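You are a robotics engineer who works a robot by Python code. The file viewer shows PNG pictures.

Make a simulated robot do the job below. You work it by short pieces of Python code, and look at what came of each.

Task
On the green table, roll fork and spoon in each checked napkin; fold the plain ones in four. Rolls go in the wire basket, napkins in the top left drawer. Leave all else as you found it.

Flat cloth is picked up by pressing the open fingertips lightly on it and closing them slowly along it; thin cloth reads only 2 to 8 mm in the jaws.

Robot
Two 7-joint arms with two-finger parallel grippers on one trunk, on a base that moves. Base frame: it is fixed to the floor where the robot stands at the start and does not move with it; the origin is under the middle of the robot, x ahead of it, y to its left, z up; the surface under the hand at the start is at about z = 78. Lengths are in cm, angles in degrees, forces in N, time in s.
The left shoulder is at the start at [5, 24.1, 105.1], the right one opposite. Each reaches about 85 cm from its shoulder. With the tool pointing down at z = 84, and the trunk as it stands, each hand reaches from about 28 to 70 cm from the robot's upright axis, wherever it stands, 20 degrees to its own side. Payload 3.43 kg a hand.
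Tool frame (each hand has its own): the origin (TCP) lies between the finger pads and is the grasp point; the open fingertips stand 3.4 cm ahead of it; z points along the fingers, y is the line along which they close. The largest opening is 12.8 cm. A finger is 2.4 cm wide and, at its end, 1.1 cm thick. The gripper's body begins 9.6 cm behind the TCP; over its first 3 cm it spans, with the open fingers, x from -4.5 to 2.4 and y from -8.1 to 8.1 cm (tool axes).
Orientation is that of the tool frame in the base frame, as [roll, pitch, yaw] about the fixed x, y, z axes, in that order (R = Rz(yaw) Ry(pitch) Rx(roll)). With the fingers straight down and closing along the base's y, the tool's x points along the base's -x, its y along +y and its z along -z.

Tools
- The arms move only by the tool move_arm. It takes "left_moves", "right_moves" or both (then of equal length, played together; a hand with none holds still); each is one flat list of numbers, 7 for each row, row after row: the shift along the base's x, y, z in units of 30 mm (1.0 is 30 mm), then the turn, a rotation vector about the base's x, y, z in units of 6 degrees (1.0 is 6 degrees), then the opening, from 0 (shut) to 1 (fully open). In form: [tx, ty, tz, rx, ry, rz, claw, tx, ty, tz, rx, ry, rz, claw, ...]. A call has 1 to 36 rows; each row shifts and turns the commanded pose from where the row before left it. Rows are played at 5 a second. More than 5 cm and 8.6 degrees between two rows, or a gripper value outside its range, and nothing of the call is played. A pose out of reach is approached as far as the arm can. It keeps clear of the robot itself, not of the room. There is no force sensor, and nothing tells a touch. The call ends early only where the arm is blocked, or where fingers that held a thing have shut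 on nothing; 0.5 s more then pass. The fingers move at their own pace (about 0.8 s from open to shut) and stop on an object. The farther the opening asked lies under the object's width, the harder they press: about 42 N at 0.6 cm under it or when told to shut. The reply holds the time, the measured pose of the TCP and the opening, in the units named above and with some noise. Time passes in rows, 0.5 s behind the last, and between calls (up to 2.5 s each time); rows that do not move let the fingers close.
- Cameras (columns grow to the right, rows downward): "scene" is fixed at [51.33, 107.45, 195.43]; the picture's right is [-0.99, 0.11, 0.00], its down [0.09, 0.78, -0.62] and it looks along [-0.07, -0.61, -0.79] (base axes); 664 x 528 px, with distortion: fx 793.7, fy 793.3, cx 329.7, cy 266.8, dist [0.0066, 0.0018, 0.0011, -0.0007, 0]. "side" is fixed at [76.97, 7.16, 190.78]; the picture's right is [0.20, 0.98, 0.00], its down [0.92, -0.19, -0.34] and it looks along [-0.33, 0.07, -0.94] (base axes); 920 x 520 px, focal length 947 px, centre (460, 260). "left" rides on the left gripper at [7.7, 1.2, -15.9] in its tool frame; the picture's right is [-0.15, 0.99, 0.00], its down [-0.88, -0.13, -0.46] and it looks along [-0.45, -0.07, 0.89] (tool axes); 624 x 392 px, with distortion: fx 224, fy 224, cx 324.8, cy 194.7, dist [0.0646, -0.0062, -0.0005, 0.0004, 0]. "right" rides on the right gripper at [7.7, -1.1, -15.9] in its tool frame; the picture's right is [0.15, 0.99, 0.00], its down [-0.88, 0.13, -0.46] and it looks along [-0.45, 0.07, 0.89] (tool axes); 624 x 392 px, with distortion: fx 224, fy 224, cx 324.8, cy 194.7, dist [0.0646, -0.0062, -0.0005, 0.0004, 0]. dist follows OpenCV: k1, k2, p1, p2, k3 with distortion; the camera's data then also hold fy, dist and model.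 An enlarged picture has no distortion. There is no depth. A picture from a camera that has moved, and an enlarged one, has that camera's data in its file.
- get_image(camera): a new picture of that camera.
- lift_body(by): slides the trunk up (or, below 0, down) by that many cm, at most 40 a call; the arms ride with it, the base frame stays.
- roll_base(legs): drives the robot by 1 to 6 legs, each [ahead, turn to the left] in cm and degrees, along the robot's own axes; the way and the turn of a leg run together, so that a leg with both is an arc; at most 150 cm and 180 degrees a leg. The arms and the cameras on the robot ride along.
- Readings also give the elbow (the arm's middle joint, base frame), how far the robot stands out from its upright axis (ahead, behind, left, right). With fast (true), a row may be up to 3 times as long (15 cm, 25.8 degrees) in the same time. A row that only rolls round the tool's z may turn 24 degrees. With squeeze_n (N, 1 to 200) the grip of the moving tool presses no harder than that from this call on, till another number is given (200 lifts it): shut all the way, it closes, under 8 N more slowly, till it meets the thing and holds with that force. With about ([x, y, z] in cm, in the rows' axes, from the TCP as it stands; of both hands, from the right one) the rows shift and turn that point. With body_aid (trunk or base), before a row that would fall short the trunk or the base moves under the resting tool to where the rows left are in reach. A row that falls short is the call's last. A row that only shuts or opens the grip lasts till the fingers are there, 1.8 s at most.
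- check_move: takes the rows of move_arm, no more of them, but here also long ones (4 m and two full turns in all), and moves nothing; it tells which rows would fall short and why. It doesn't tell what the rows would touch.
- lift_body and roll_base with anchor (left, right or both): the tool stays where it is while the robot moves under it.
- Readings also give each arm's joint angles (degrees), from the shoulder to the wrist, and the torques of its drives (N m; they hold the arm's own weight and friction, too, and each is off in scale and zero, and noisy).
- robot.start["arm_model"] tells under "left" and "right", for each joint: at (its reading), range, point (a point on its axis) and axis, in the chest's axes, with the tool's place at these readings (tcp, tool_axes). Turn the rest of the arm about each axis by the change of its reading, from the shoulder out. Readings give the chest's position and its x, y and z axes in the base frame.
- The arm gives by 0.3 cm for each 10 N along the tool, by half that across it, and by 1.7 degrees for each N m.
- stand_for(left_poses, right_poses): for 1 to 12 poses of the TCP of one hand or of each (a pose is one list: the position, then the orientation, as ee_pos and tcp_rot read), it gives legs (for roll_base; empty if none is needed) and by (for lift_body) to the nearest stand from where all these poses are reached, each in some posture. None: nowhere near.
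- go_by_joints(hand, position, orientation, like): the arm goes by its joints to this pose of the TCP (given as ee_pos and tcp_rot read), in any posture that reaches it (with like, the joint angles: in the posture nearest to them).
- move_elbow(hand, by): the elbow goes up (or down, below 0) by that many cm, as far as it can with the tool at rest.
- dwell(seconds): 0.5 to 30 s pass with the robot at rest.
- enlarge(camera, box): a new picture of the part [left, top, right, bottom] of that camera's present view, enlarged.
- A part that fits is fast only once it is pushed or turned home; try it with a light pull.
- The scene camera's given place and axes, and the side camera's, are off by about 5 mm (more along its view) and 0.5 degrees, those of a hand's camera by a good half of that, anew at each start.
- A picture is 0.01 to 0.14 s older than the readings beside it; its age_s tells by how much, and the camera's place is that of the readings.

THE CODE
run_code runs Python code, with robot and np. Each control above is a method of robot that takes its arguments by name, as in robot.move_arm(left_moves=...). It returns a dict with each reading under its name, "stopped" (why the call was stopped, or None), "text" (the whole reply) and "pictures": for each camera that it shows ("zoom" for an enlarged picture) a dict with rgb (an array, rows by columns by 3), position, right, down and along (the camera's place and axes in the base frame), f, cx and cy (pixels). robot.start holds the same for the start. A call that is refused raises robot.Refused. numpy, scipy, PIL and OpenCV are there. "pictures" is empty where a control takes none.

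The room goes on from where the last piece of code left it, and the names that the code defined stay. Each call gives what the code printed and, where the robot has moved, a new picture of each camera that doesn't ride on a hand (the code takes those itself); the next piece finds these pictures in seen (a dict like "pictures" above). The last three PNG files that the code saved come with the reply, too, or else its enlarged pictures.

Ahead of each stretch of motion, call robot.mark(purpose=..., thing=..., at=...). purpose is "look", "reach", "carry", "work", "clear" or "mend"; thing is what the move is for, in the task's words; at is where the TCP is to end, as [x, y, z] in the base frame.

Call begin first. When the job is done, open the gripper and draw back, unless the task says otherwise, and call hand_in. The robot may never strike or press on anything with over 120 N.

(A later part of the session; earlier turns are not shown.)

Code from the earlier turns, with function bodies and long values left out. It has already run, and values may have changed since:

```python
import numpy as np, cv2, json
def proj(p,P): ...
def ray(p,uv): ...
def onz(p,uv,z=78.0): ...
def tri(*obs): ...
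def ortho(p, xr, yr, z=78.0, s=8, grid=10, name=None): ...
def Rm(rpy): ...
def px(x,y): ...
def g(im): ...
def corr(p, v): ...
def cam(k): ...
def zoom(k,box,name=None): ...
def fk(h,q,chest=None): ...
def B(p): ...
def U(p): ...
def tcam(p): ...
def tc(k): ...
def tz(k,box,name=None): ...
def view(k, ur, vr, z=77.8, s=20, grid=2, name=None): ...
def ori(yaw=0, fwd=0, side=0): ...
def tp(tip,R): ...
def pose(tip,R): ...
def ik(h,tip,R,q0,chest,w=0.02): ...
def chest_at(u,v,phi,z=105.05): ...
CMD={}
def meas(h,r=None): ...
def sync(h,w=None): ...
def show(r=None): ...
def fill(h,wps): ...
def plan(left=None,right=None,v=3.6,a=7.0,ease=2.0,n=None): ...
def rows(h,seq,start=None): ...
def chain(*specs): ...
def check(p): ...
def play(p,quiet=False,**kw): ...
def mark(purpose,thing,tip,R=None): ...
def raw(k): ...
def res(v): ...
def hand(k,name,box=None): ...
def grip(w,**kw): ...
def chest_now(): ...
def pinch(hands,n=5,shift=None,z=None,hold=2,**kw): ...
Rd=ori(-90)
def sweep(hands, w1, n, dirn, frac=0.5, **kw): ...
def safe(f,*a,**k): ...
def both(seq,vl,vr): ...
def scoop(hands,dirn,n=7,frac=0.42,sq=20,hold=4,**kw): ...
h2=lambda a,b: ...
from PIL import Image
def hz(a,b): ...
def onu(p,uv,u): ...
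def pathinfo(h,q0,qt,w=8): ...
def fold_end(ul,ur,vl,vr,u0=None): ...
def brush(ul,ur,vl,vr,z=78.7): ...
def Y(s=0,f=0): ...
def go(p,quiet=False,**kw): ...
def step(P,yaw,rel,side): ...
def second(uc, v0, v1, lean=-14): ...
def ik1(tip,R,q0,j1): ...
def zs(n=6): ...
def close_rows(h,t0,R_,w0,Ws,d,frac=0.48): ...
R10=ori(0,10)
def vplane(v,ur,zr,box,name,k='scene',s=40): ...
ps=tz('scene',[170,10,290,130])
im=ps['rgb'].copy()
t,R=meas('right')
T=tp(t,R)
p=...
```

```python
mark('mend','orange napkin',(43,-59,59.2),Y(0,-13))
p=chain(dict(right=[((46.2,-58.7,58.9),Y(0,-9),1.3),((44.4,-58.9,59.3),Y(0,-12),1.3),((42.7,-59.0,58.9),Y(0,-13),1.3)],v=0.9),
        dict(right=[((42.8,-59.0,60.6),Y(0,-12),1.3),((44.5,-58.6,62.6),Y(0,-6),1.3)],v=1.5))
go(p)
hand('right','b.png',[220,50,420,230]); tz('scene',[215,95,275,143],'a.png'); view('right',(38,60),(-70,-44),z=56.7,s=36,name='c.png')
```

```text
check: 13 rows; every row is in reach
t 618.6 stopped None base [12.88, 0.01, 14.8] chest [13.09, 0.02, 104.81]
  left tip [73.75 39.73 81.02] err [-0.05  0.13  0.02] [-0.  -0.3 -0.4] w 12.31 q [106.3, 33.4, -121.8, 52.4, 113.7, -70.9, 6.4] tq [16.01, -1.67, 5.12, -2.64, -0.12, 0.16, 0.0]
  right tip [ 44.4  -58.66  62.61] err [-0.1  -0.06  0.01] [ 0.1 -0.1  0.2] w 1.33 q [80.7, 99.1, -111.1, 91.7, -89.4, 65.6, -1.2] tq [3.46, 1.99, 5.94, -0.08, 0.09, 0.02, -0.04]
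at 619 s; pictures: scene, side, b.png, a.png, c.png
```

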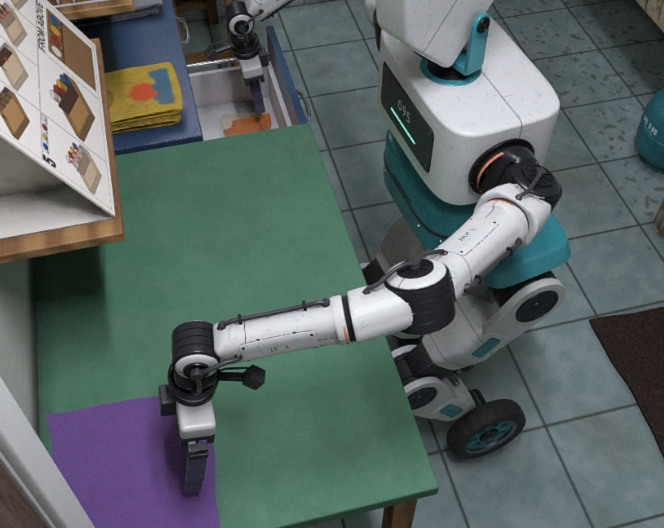

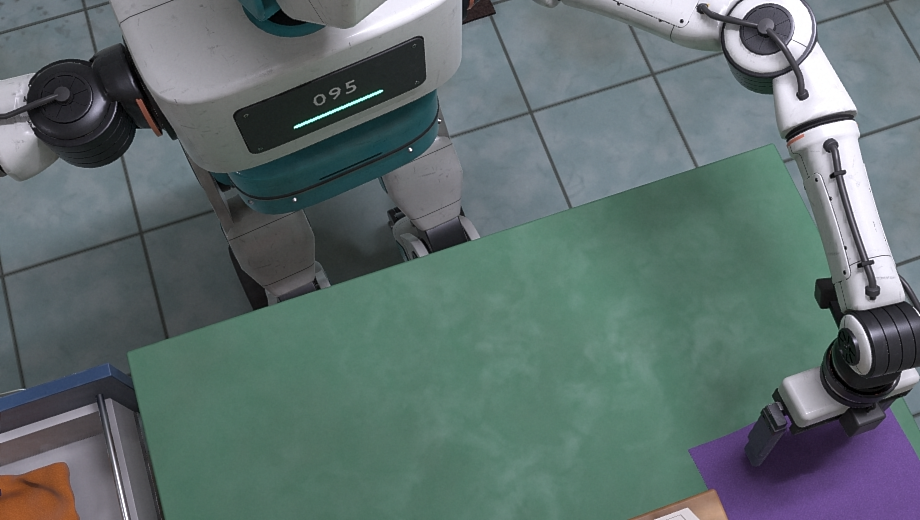

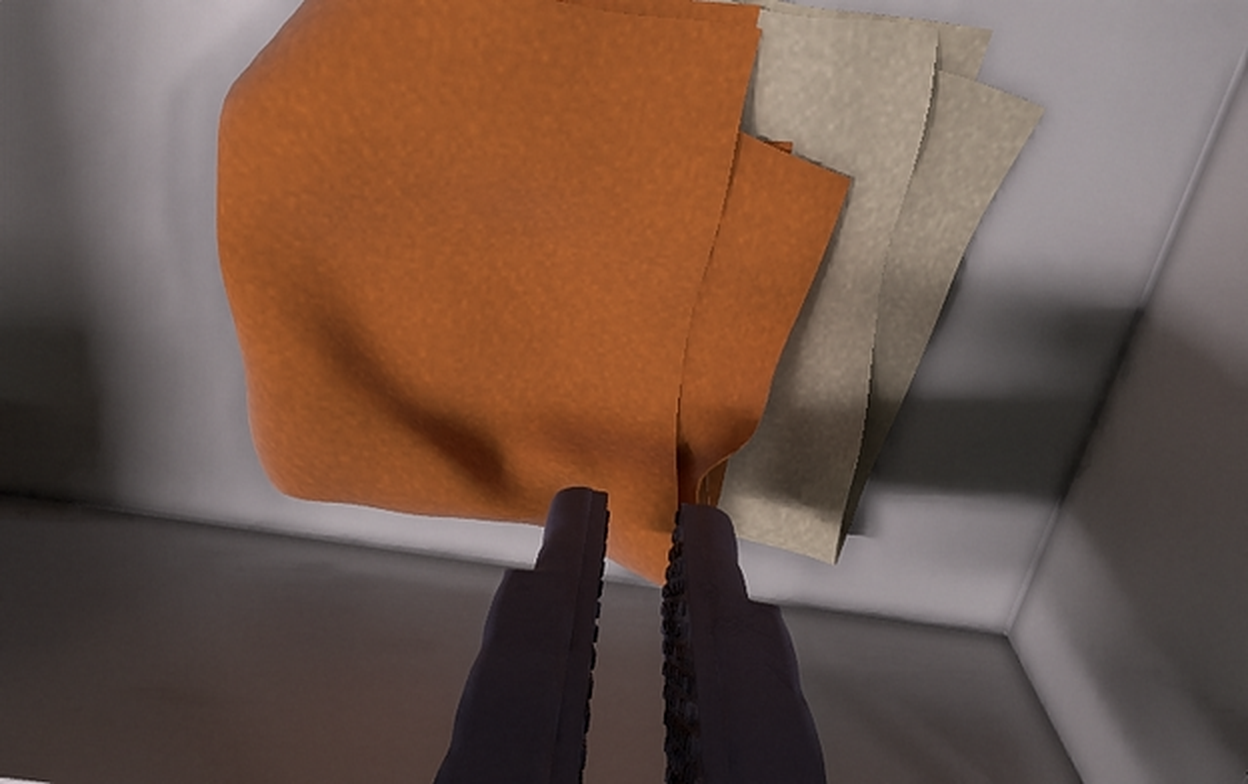

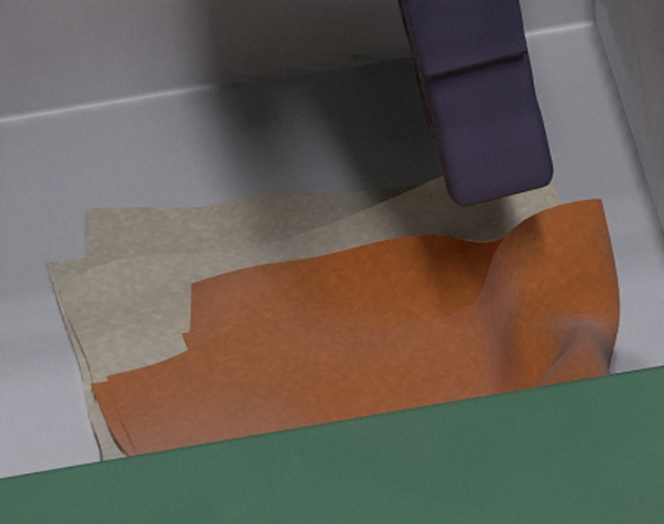

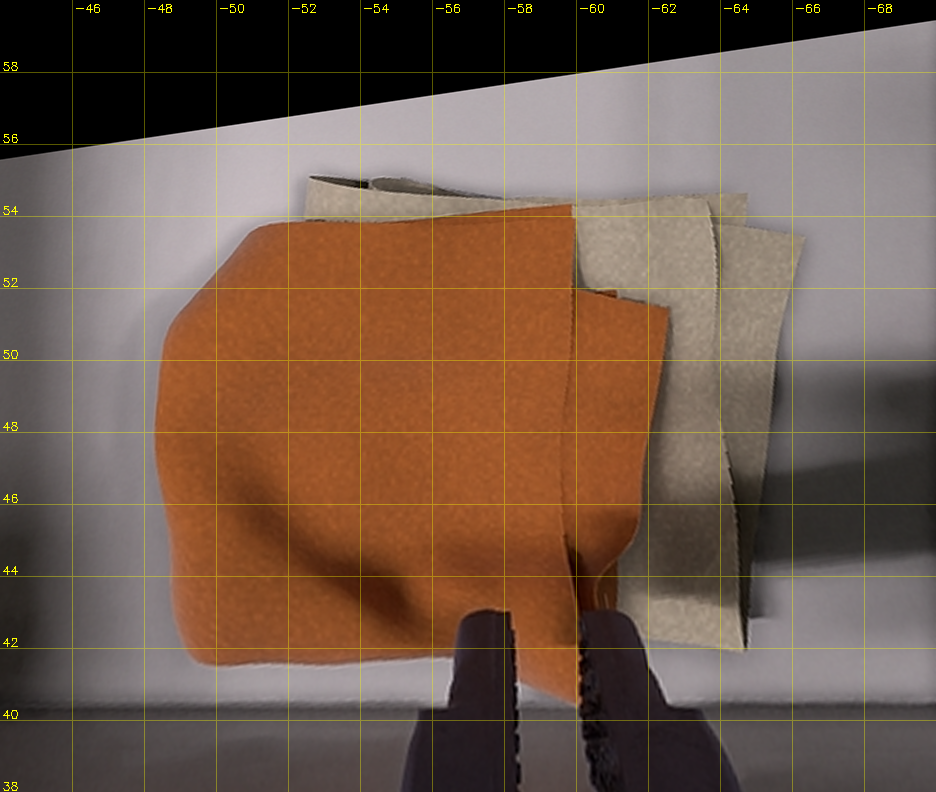

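```python
mark('mend','orange napkin',(43.0,-57.3,57.0),Y(0,-8))
p=chain(dict(right=[((43.6,-57.4,60.4),Y(0,-8),2.4),((43.0,-57.3,58.4),Y(0,-8),2.4),((43.0,-57.3,57.05),Y(0,-8),2.4)],v=1.1))
go(p)
hand('right','b.png',[220,50,420,230]); tz('scene',[215,95,275,143],'a.png'); view('right',(38,60),(-70,-44),z=56.7,s=36,name='c.png')
```

```text
check: 8 rows; every row is in reach
t 620.5 stopped None base [12.88, 0.01, 14.8] chest [13.1, 0.03, 104.82]
  left tip [73.76 39.73 81.02] err [-0.04  0.13  0.02] [-0.  -0.3 -0.4] w 12.31 q [106.3, 33.4, -121.8, 52.4, 113.7, -70.9, 6.4] tq [15.71, -1.77, 4.63, -2.39, -0.09, 0.19, -0.03]
  right tip [ 42.94 -57.31  57.08] err [-0.06 -0.01  0.03] [ 0.  -0.3  0.2] w 2.34 q [74.7, 93.1, -116.9, 89.1, -87.8, 55.6, 1.4] tq [3.39, 3.02, 4.8, 0.3, -0.09, -0.01, 0.04]
at 620 s; pictures: scene, side, b.png, a.png, c.png
```

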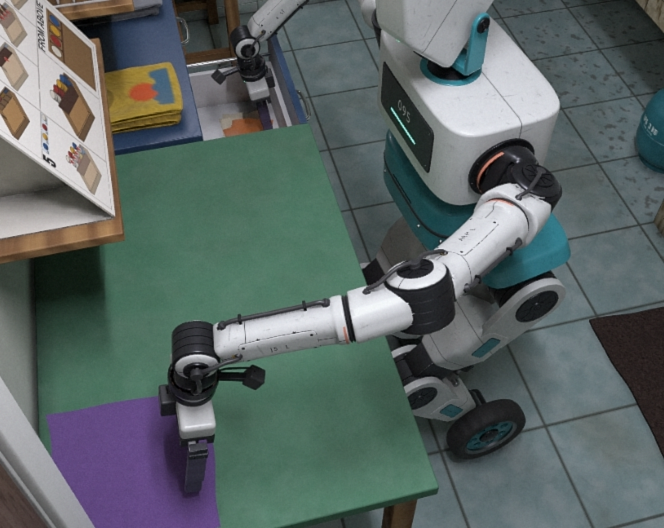

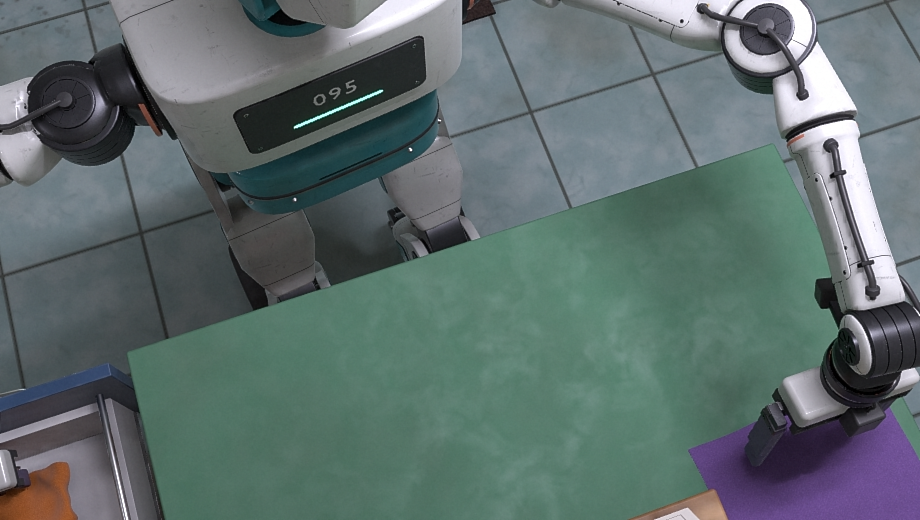

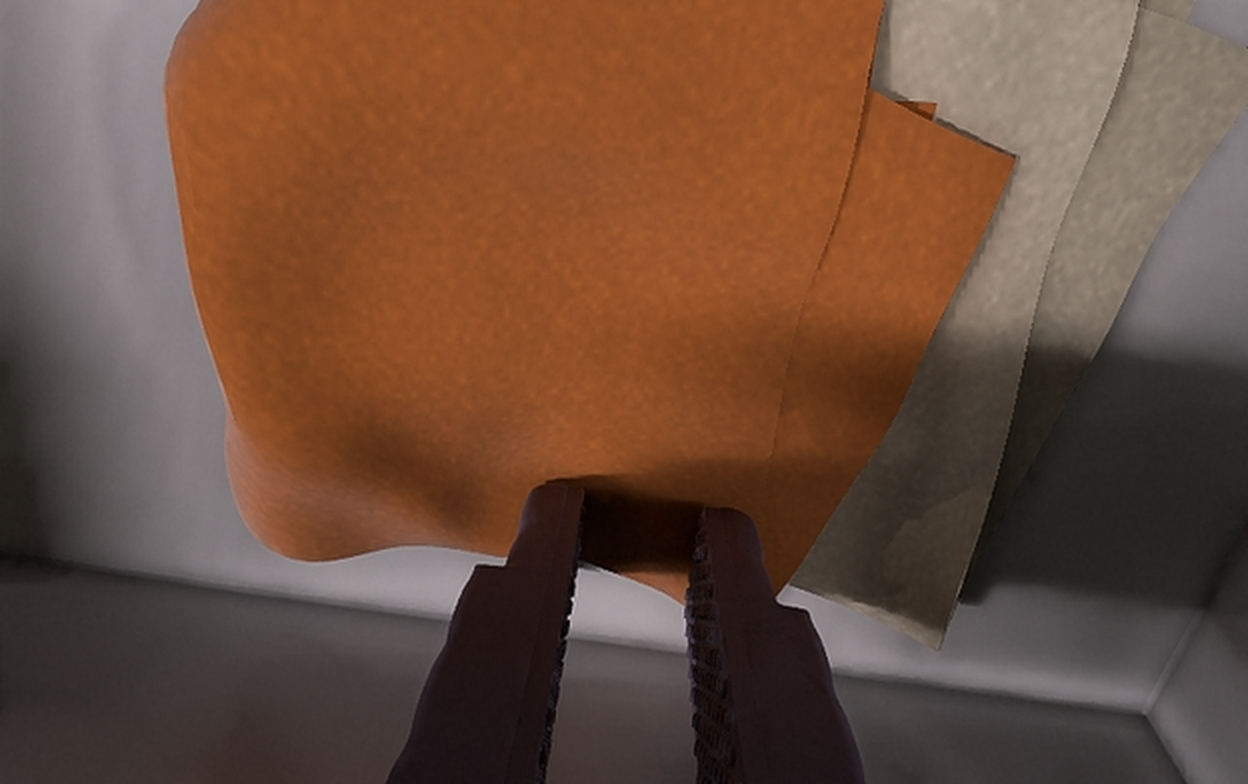

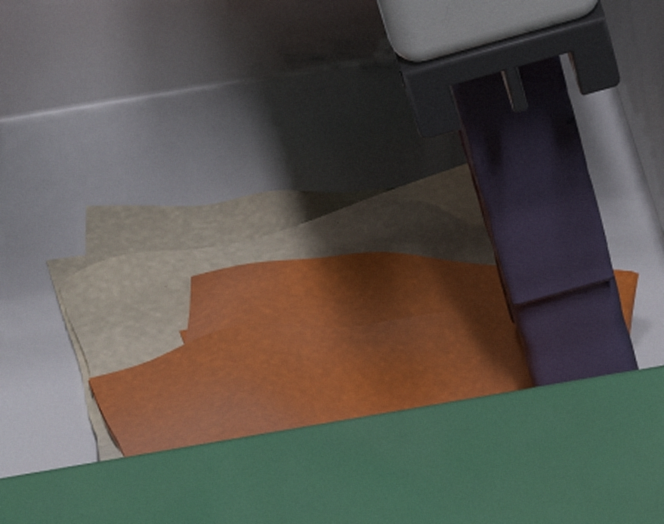

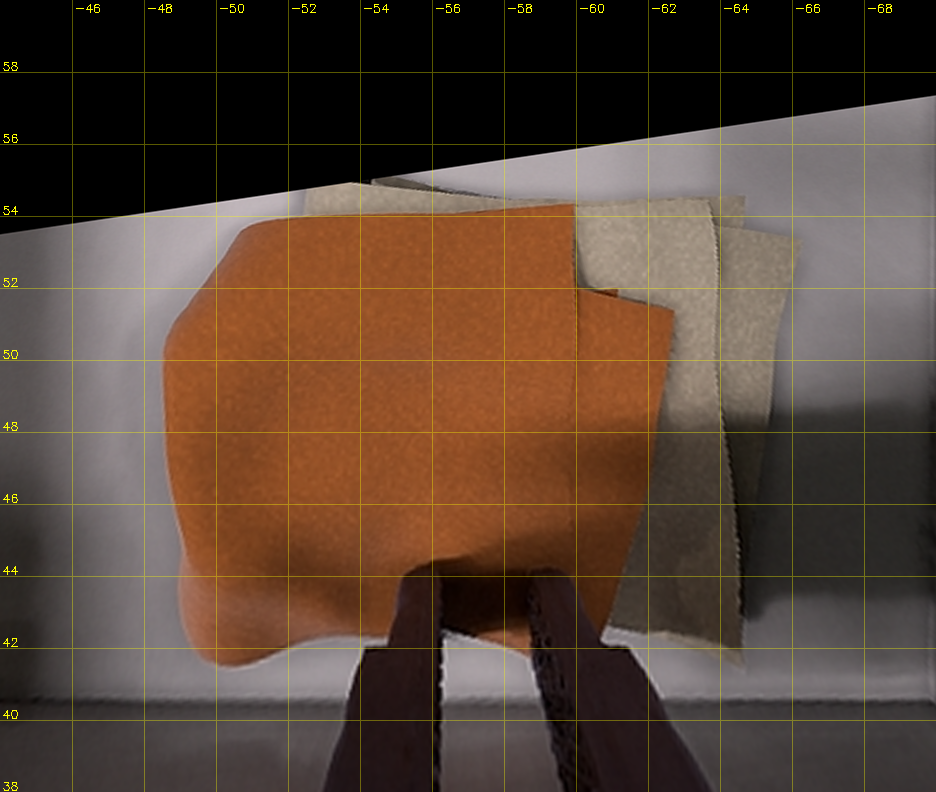

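```python
mark('clear','orange napkin',(46.5,-55.5,66),Y(0,0))
p=chain(dict(right=[((43.2,-57.3,59.2),Y(0,-8),2.4),((44.2,-56.6,62.5),Y(0,-6),3.5),((46.0,-55.5,66),Y(0,-2),5.0)],v=2.2))
go(p)
tz('scene',[215,95,275,143],'a.png'); tz('side',[0,450,120,520],'b.png'); view('right',(38,60),(-70,-44),z=56.7,s=36,name='c.png')
```

```text
check: 7 rows; every row is in reach
t 622.6 stopped None base [12.88, 0.01, 14.8] chest [13.1, 0.02, 104.94]
  left tip [73.76 39.73 81.02] err [-0.04  0.13  0.02] [-0.  -0.3 -0.4] w 12.31 q [106.3, 33.3, -122.0, 52.4, 113.8, -70.7, 6.4] tq [16.15, -1.71, 4.9, -2.57, -0.09, 0.16, -0.02]
  right tip [ 45.98 -55.52  66.03] err [-0.02 -0.02  0.03] [0.1 0.1 0.2] w 5.08 q [87.1, 103.1, -109.8, 101.0, -93.5, 69.8, 5.1] tq [2.45, -0.15, 6.35, 0.26, 0.03, 0.03, -0.04]
at 623 s; pictures: scene, side, a.png, b.png, c.png
```

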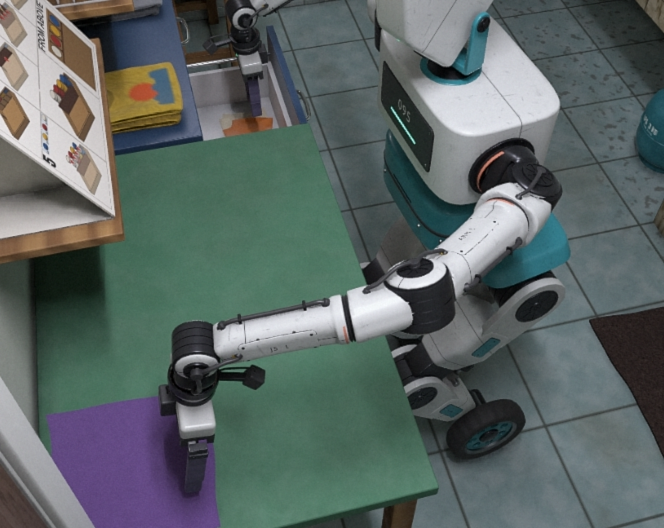

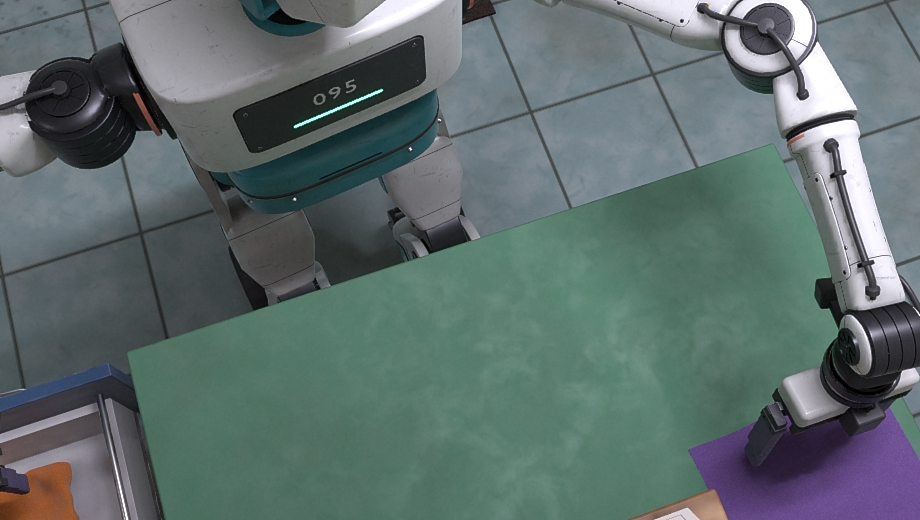

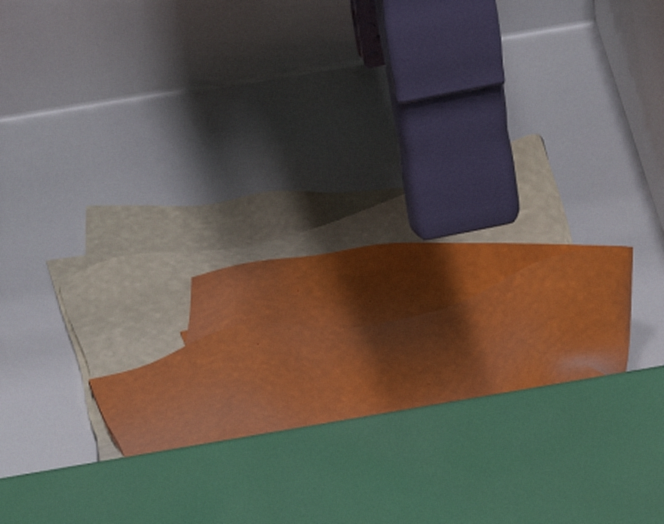

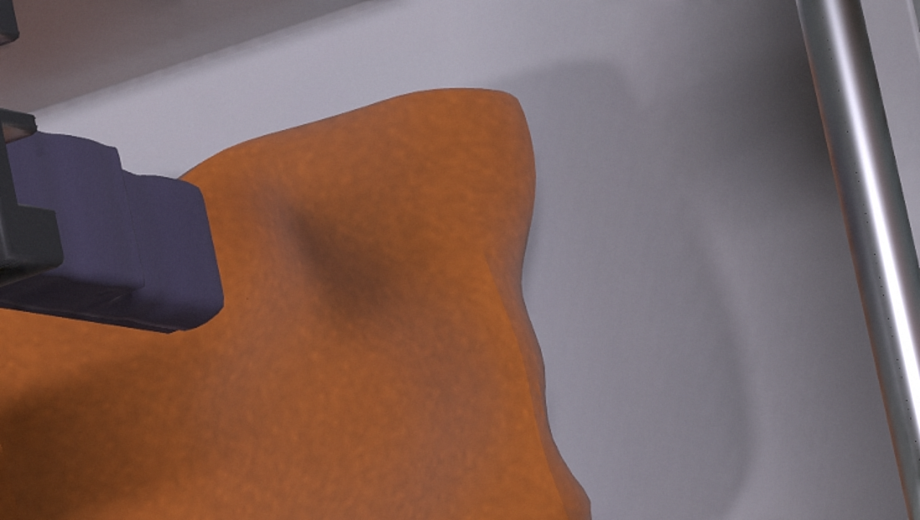

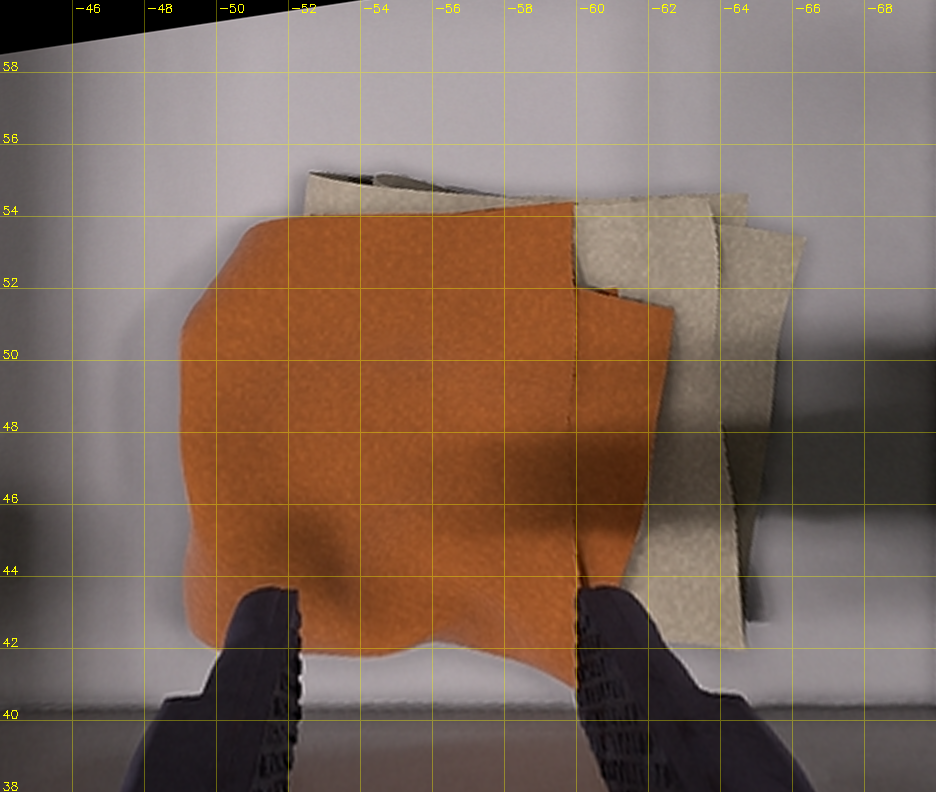

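```python
print(R10.round(3))
mark('reach','purple napkin',(73.8,39.6,78.2),R10)
p=chain(dict(right=[((47.5,-53.5,73),Y(0,0),4.4),((50,-50,83),Y(0,0),4.4),((55,-33,86),Y(0,0),4.4),((56,-24,85),ori(-160),4.4)],v=3.6))
N=len(p['right']); pl=plan(left=[((73.8,39.6,78.2),R10,12.6)],n=6)['left']
p['left']=[list(CMD['left'])]*(N-len(pl))+pl
go(p)
view('scene',(45,99),(15,56),s=18,name='a.png'); view('left',(62,90),(22,56),s=24,name='b.png')
```

```text
[[-0.985  0.     0.174]
 [ 0.     1.     0.   ]
 [-0.174  0.    -0.985]]
check: 15 rows; every row is in reach
t 626.2 stopped None base [12.88, 0.01, 14.8] chest [13.08, 0.01, 104.97]
  left tip [73.76 39.73 78.29] err [-0.04  0.13  0.09] [ 0.1 -0.3 -0.4] w 12.31 q [103.4, 33.5, -121.8, 52.7, 112.7, -68.0, 6.8] tq [14.85, -1.77, 4.51, -2.39, -0.04, 0.08, -0.04]
  right tip [ 55.91 -24.04  85.03] err [-0.09 -0.04  0.03] [0.3 0.  0. ] w 4.39 q [97.5, 61.4, -85.4, 115.6, -81.7, 98.3, 41.7] tq [9.81, -0.78, 6.62, -0.04, 0.02, -0.09, -0.04]
at 626 s; pictures: scene, side, a.png, b.png
```

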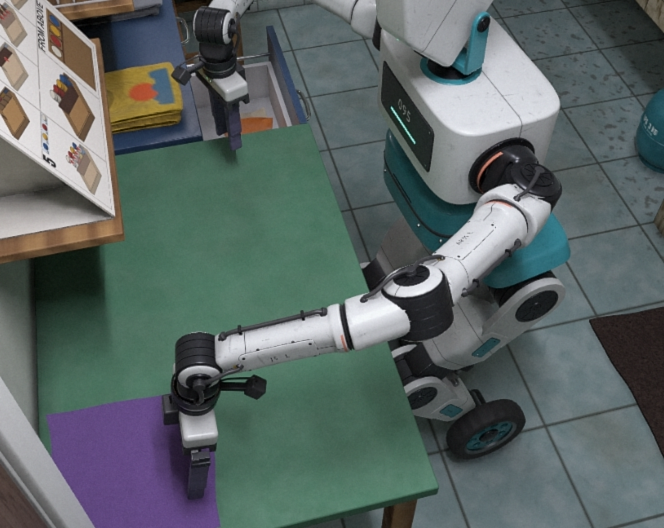

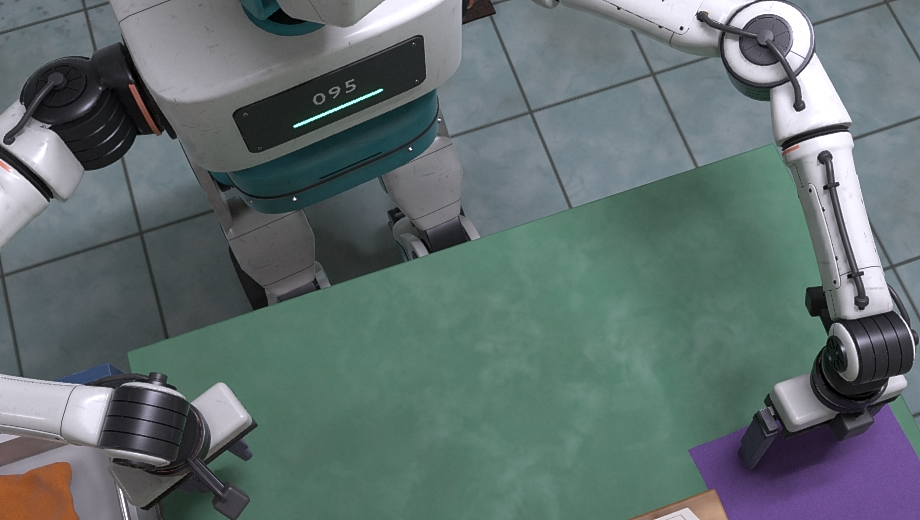

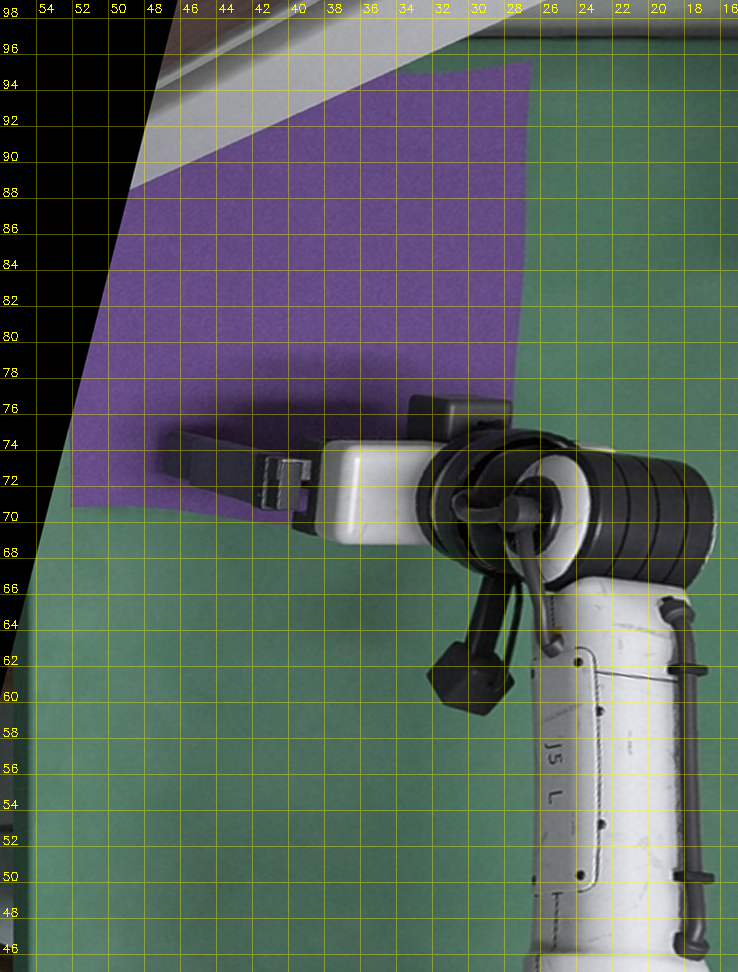

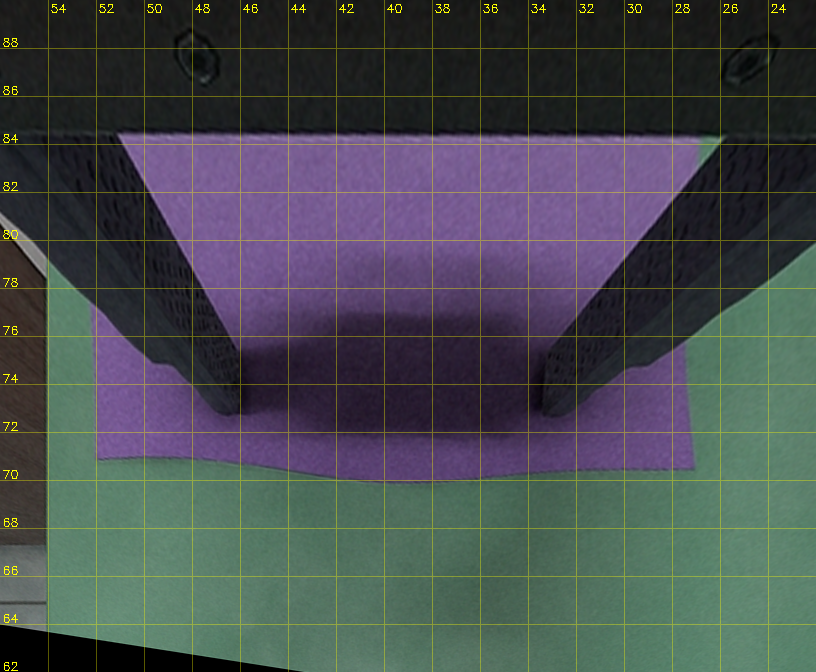

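```python
mark('carry','purple napkin',(53.8,39.6,78.2),R10)
go(chain(dict(left=[((53.8,39.6,78.2),R10,12.6)],v=1.5,ease=3)))
view('scene',(42,82),(15,56),s=22,name='a.png'); view('side',(42,82),(15,56),s=22,name='b.png'); view('left',(42,70),(22,56),s=24,name='c.png')
```

```text
check: 17 rows; every row is in reach
t 629.9 stopped None base [12.88, 0.01, 14.8] chest [13.09, 0.01, 104.89]
  left tip [53.73 39.68 78.31] err [-0.07  0.08  0.11] [ 0.1 -0.6 -0.4] w 12.31 q [117.4, 72.1, -122.2, 111.4, 89.9, -72.4, 30.8] tq [7.5, -4.21, 5.45, -0.47, 0.18, -0.44, 0.0]
  right tip [ 55.91 -24.06  85.02] err [-0.09 -0.06  0.02] [0.3 0.  0. ] w 4.39 q [97.6, 61.4, -85.3, 115.6, -81.6, 98.4, 41.7] tq [10.35, -1.1, 6.38, -0.35, -0.01, -0.01, 0.01]
at 630 s; pictures: scene, side, a.png, b.png, c.png
```

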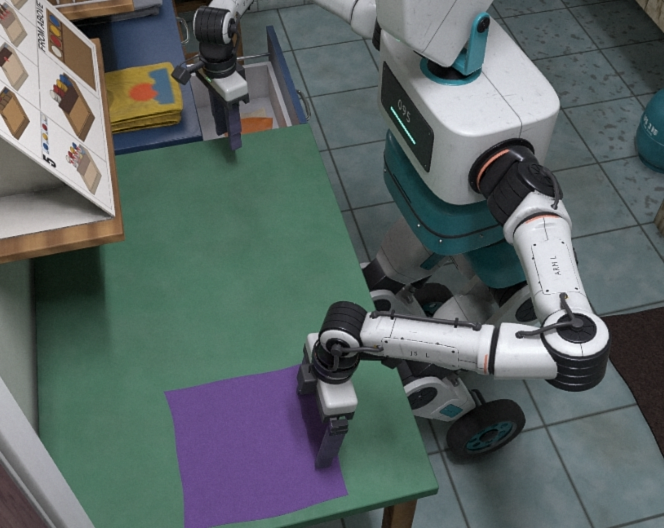

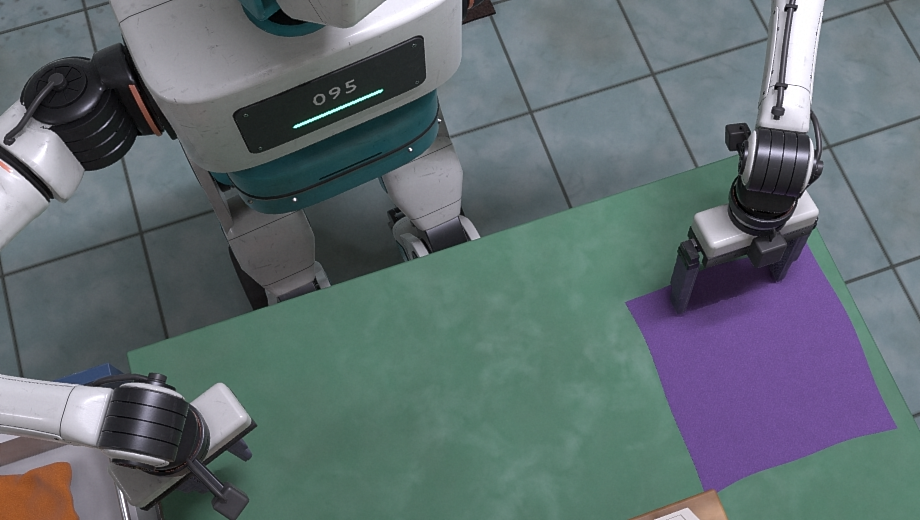

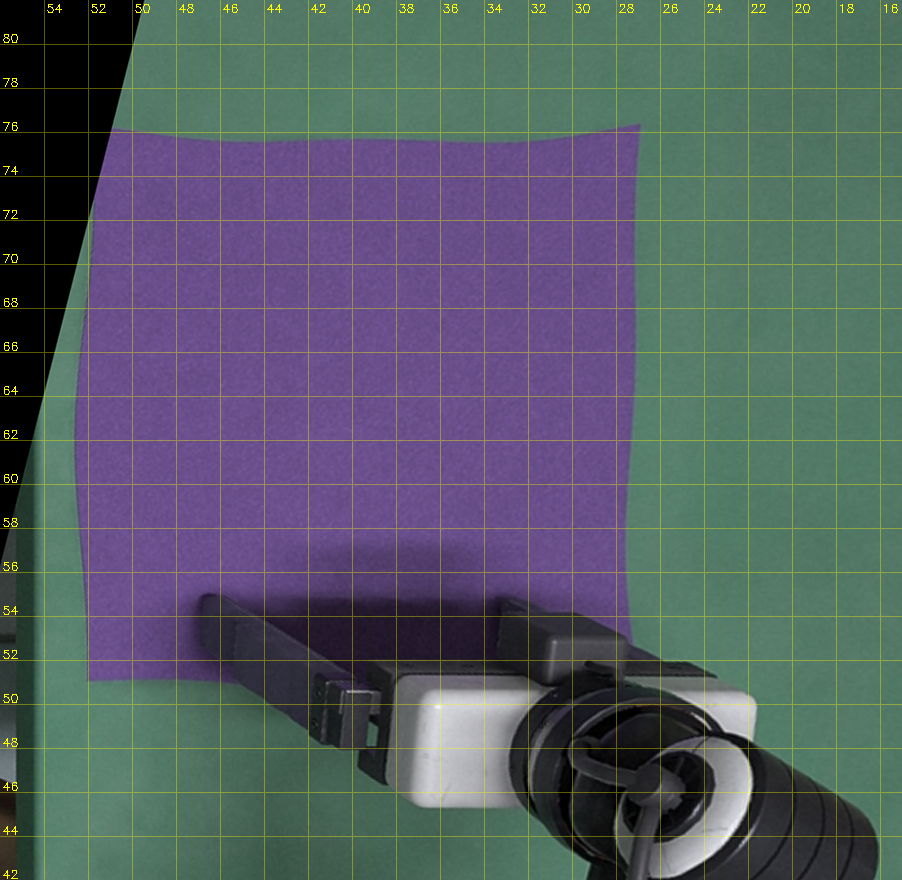

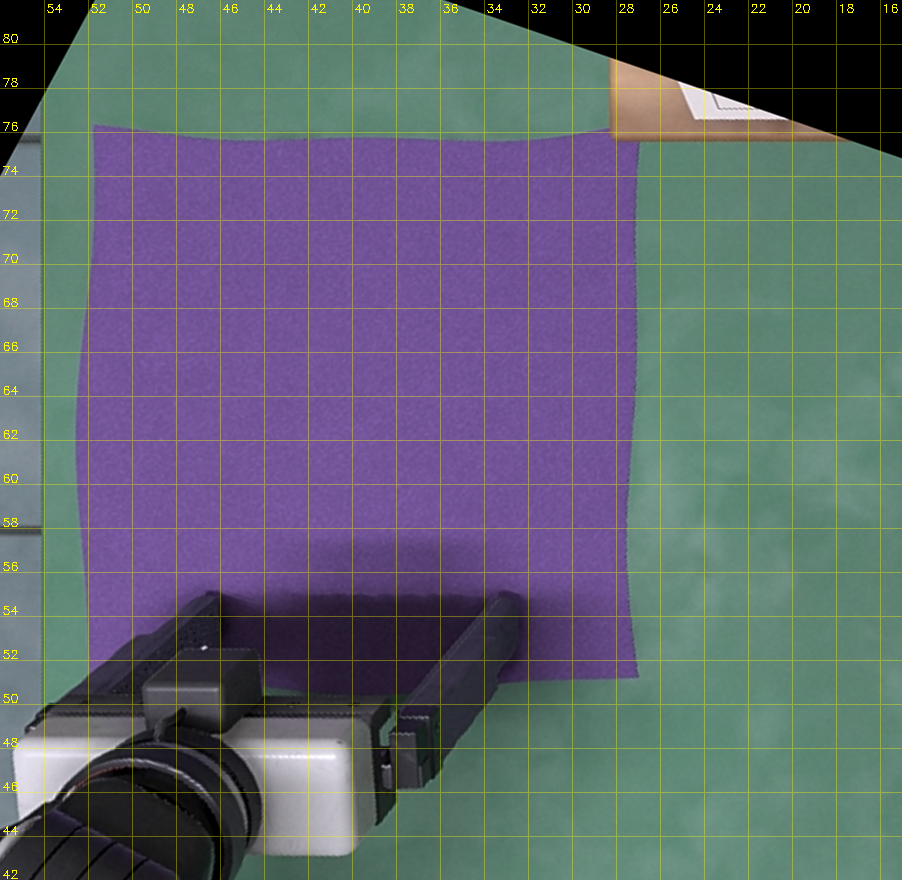

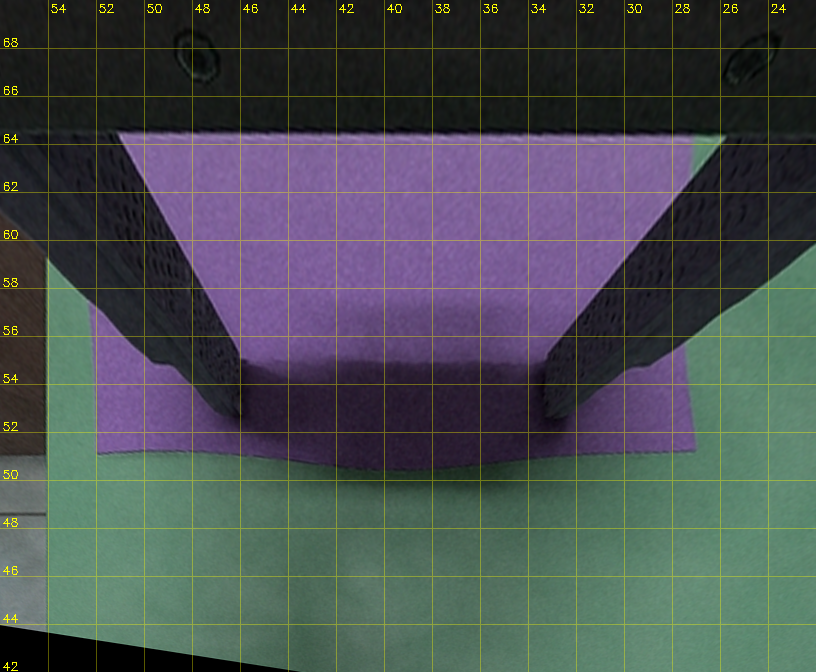

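```python
mark('reach','purple napkin',(63.4,30.2,77.97),Rd)
go(chain(dict(left=[((54.0,39.4,80.0),R10,12.6),((58.5,35,81.5),ori(-45,4),12.6),((63.2,30.4,79.8),Rd,12.6),((63.4,30.2,77.97),Rd,12.6)],v=2.2,a=8)))
view('scene',(42,82),(15,56),s=22,name='a.png')
```

```text
check: 19 rows; every row is in reach
t 634.1 stopped None base [12.87, 0.01, 14.8] chest [13.08, 0.01, 104.99]
  left tip [63.37 30.28 78.1 ] err [-0.03  0.08  0.13] [-0.1 -0.   0.2] w 12.31 q [105.0, 39.7, -113.7, 81.3, 103.9, -78.3, -58.8] tq [13.58, -1.58, 5.87, -1.13, -0.14, 0.13, 0.04]
  right tip [ 55.9  -24.05  85.03] err [-0.1  -0.05  0.03] [0.3 0.  0. ] w 4.39 q [97.5, 61.5, -85.4, 115.7, -81.7, 98.2, 41.7] tq [10.11, -0.63, 6.36, -0.28, -0.04, -0.03, -0.01]
at 634 s; pictures: scene, side, a.png
```

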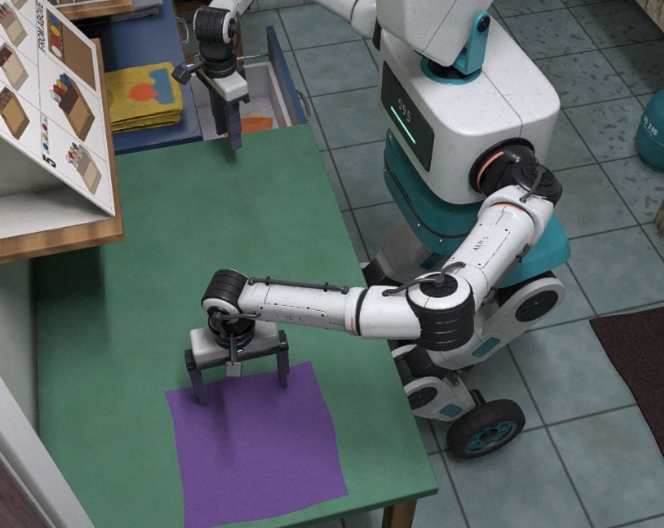

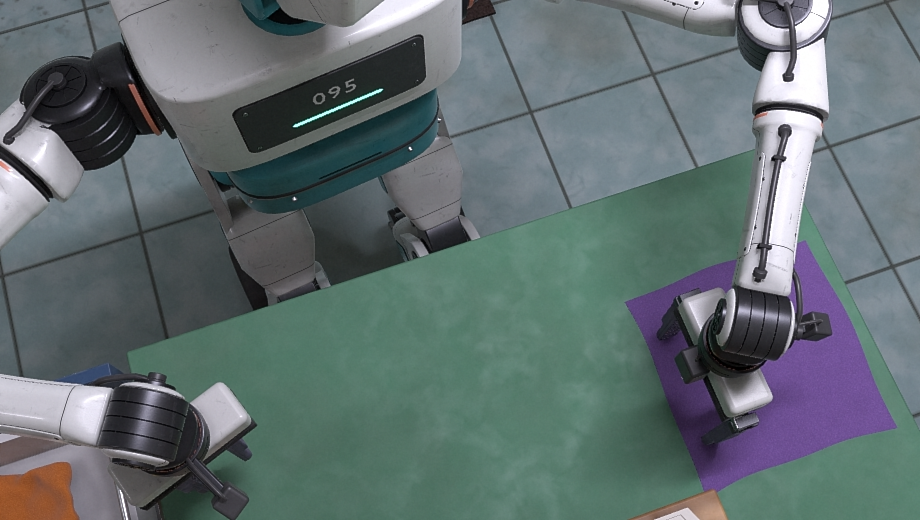

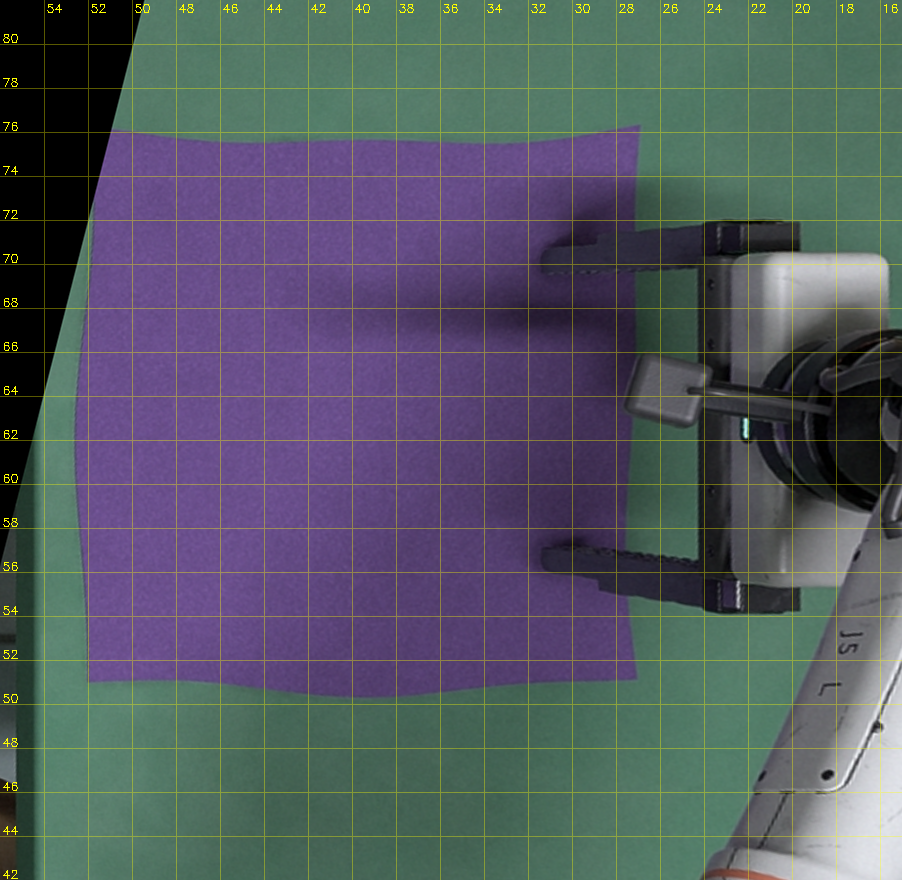

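```python
mark('carry','purple napkin',(63.4,4.2,77.97),Rd)
go(chain(dict(left=[((63.4,4.2,77.97),Rd,12.6)],v=1.6,ease=3)))
view('scene',(42,82),(-6,34),s=22,name='a.png'); view('side',(42,82),(-6,34),s=22,name='b.png')
```

```text
check: 20 rows; every row is in reach
t 638.4 stopped None base [12.88, 0.02, 14.8] chest [13.07, 0.03, 104.98]
  left tip [63.36  4.45 78.1 ] err [-0.04  0.25  0.13] [0.1 0.  0.1] w 12.31 q [102.0, 6.0, -108.3, 72.2, 106.9, -78.0, -34.2] tq [13.16, -0.54, 6.07, -1.24, 0.08, 0.68, 0.06]
  right tip [ 55.91 -24.04  85.03] err [-0.09 -0.04  0.03] [0.3 0.  0. ] w 4.39 q [97.5, 61.5, -85.4, 115.7, -81.7, 98.3, 41.7] tq [10.29, -0.63, 6.51, -0.45, 0.02, -0.01, 0.0]
at 638 s; pictures: scene, side, a.png, b.png
```

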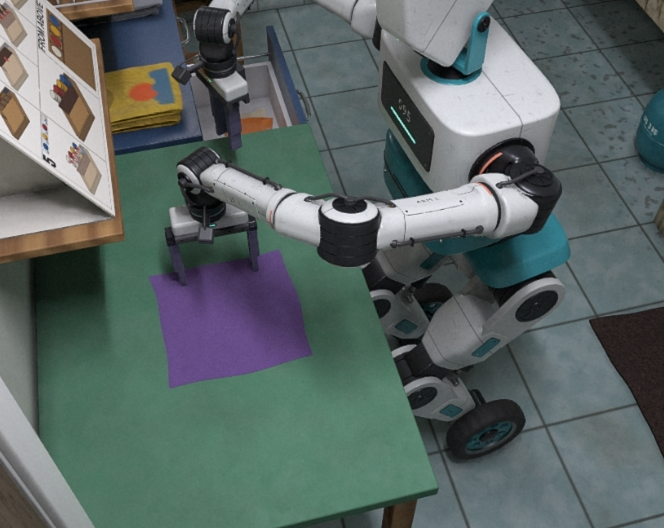

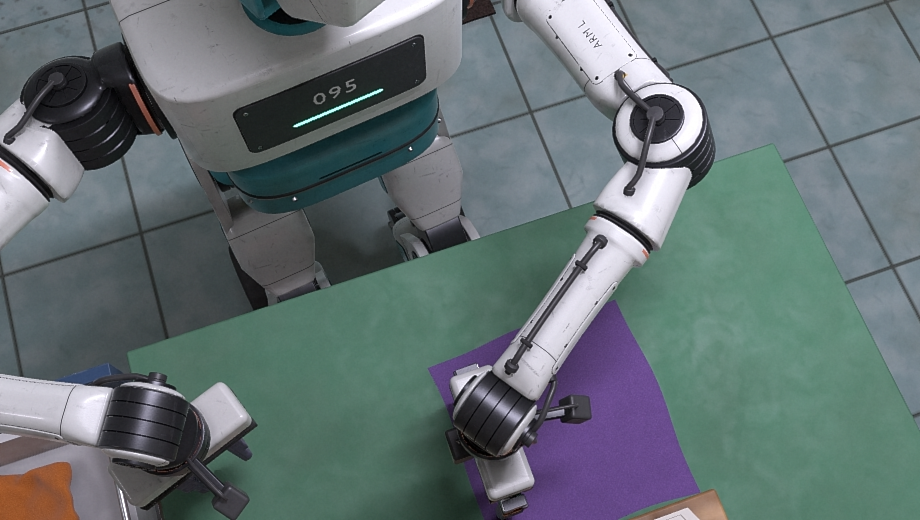

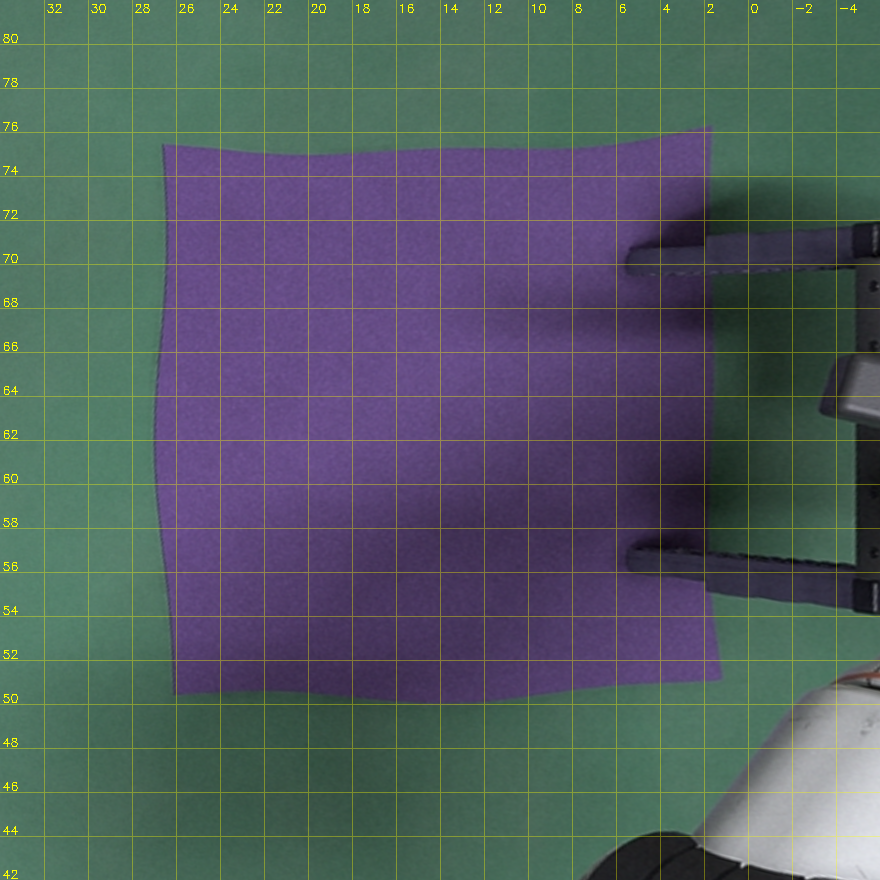

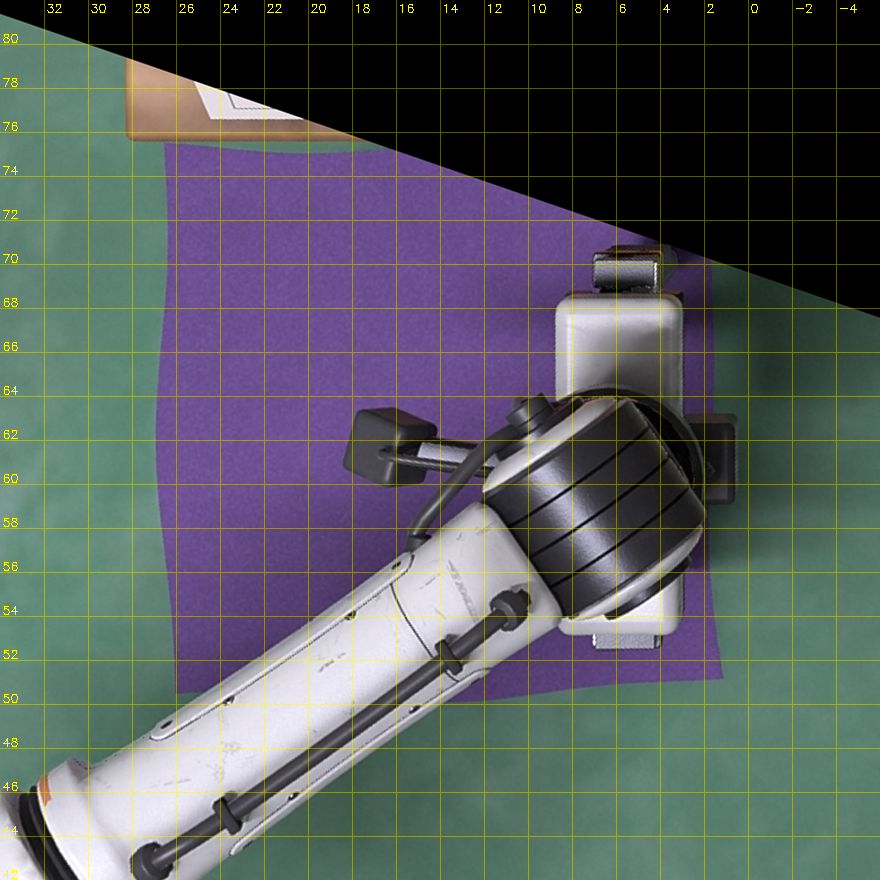

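```python
L=np.array([52.25,24.1]); Rr=np.array([52.8,3.2])
mark('reach','purple napkin',(L[0],L[1],77.9),Rd)
go(chain(dict(left=[((63.2,4.6,80.2),Rd,12.6),((57.5,15,82),Rd,8),((L[0]+0.2,L[1]-0.4,80.3),Rd,4.4),((L[0],L[1],77.9),Rd,4.4)],
              right=[((55.8,-22,85),ori(-152),4.4),((54.2,-9,83),ori(-118),4.4),((Rr[0]+0.1,Rr[1]-0.4,80.3),Rd,4.4),((Rr[0],Rr[1],77.9),Rd,4.4)],v=2.6,a=8)))
view('left',(44,62),(14,32),s=40,name='a.png'); view('right',(44,62),(-6,12),s=40,name='b.png')
```

```text
check: 14 rows; every row is in reach
t 641.8 stopped None base [12.88, 0.01, 14.8] chest [13.06, -0.0, 104.99]
  left tip [52.35 24.24 78.06] err [0.1  0.14 0.16] [-0.1 -0.7  0. ] w 7.42 q [111.5, 47.7, -116.3, 113.1, 99.0, -74.8, -35.7] tq [10.07, -2.19, 5.06, -0.5, 0.49, -0.65, -0.05]
  right tip [52.73  3.21 78.15] err [-0.07  0.01  0.25] [-0.   0.1 -0. ] w 4.39 q [90.7, 13.5, -90.6, 98.6, -89.3, 89.5, 1.9] tq [12.26, 0.19, 5.39, 0.39, -0.15, -0.27, -0.01]
at 642 s; pictures: scene, side, a.png, b.png
```

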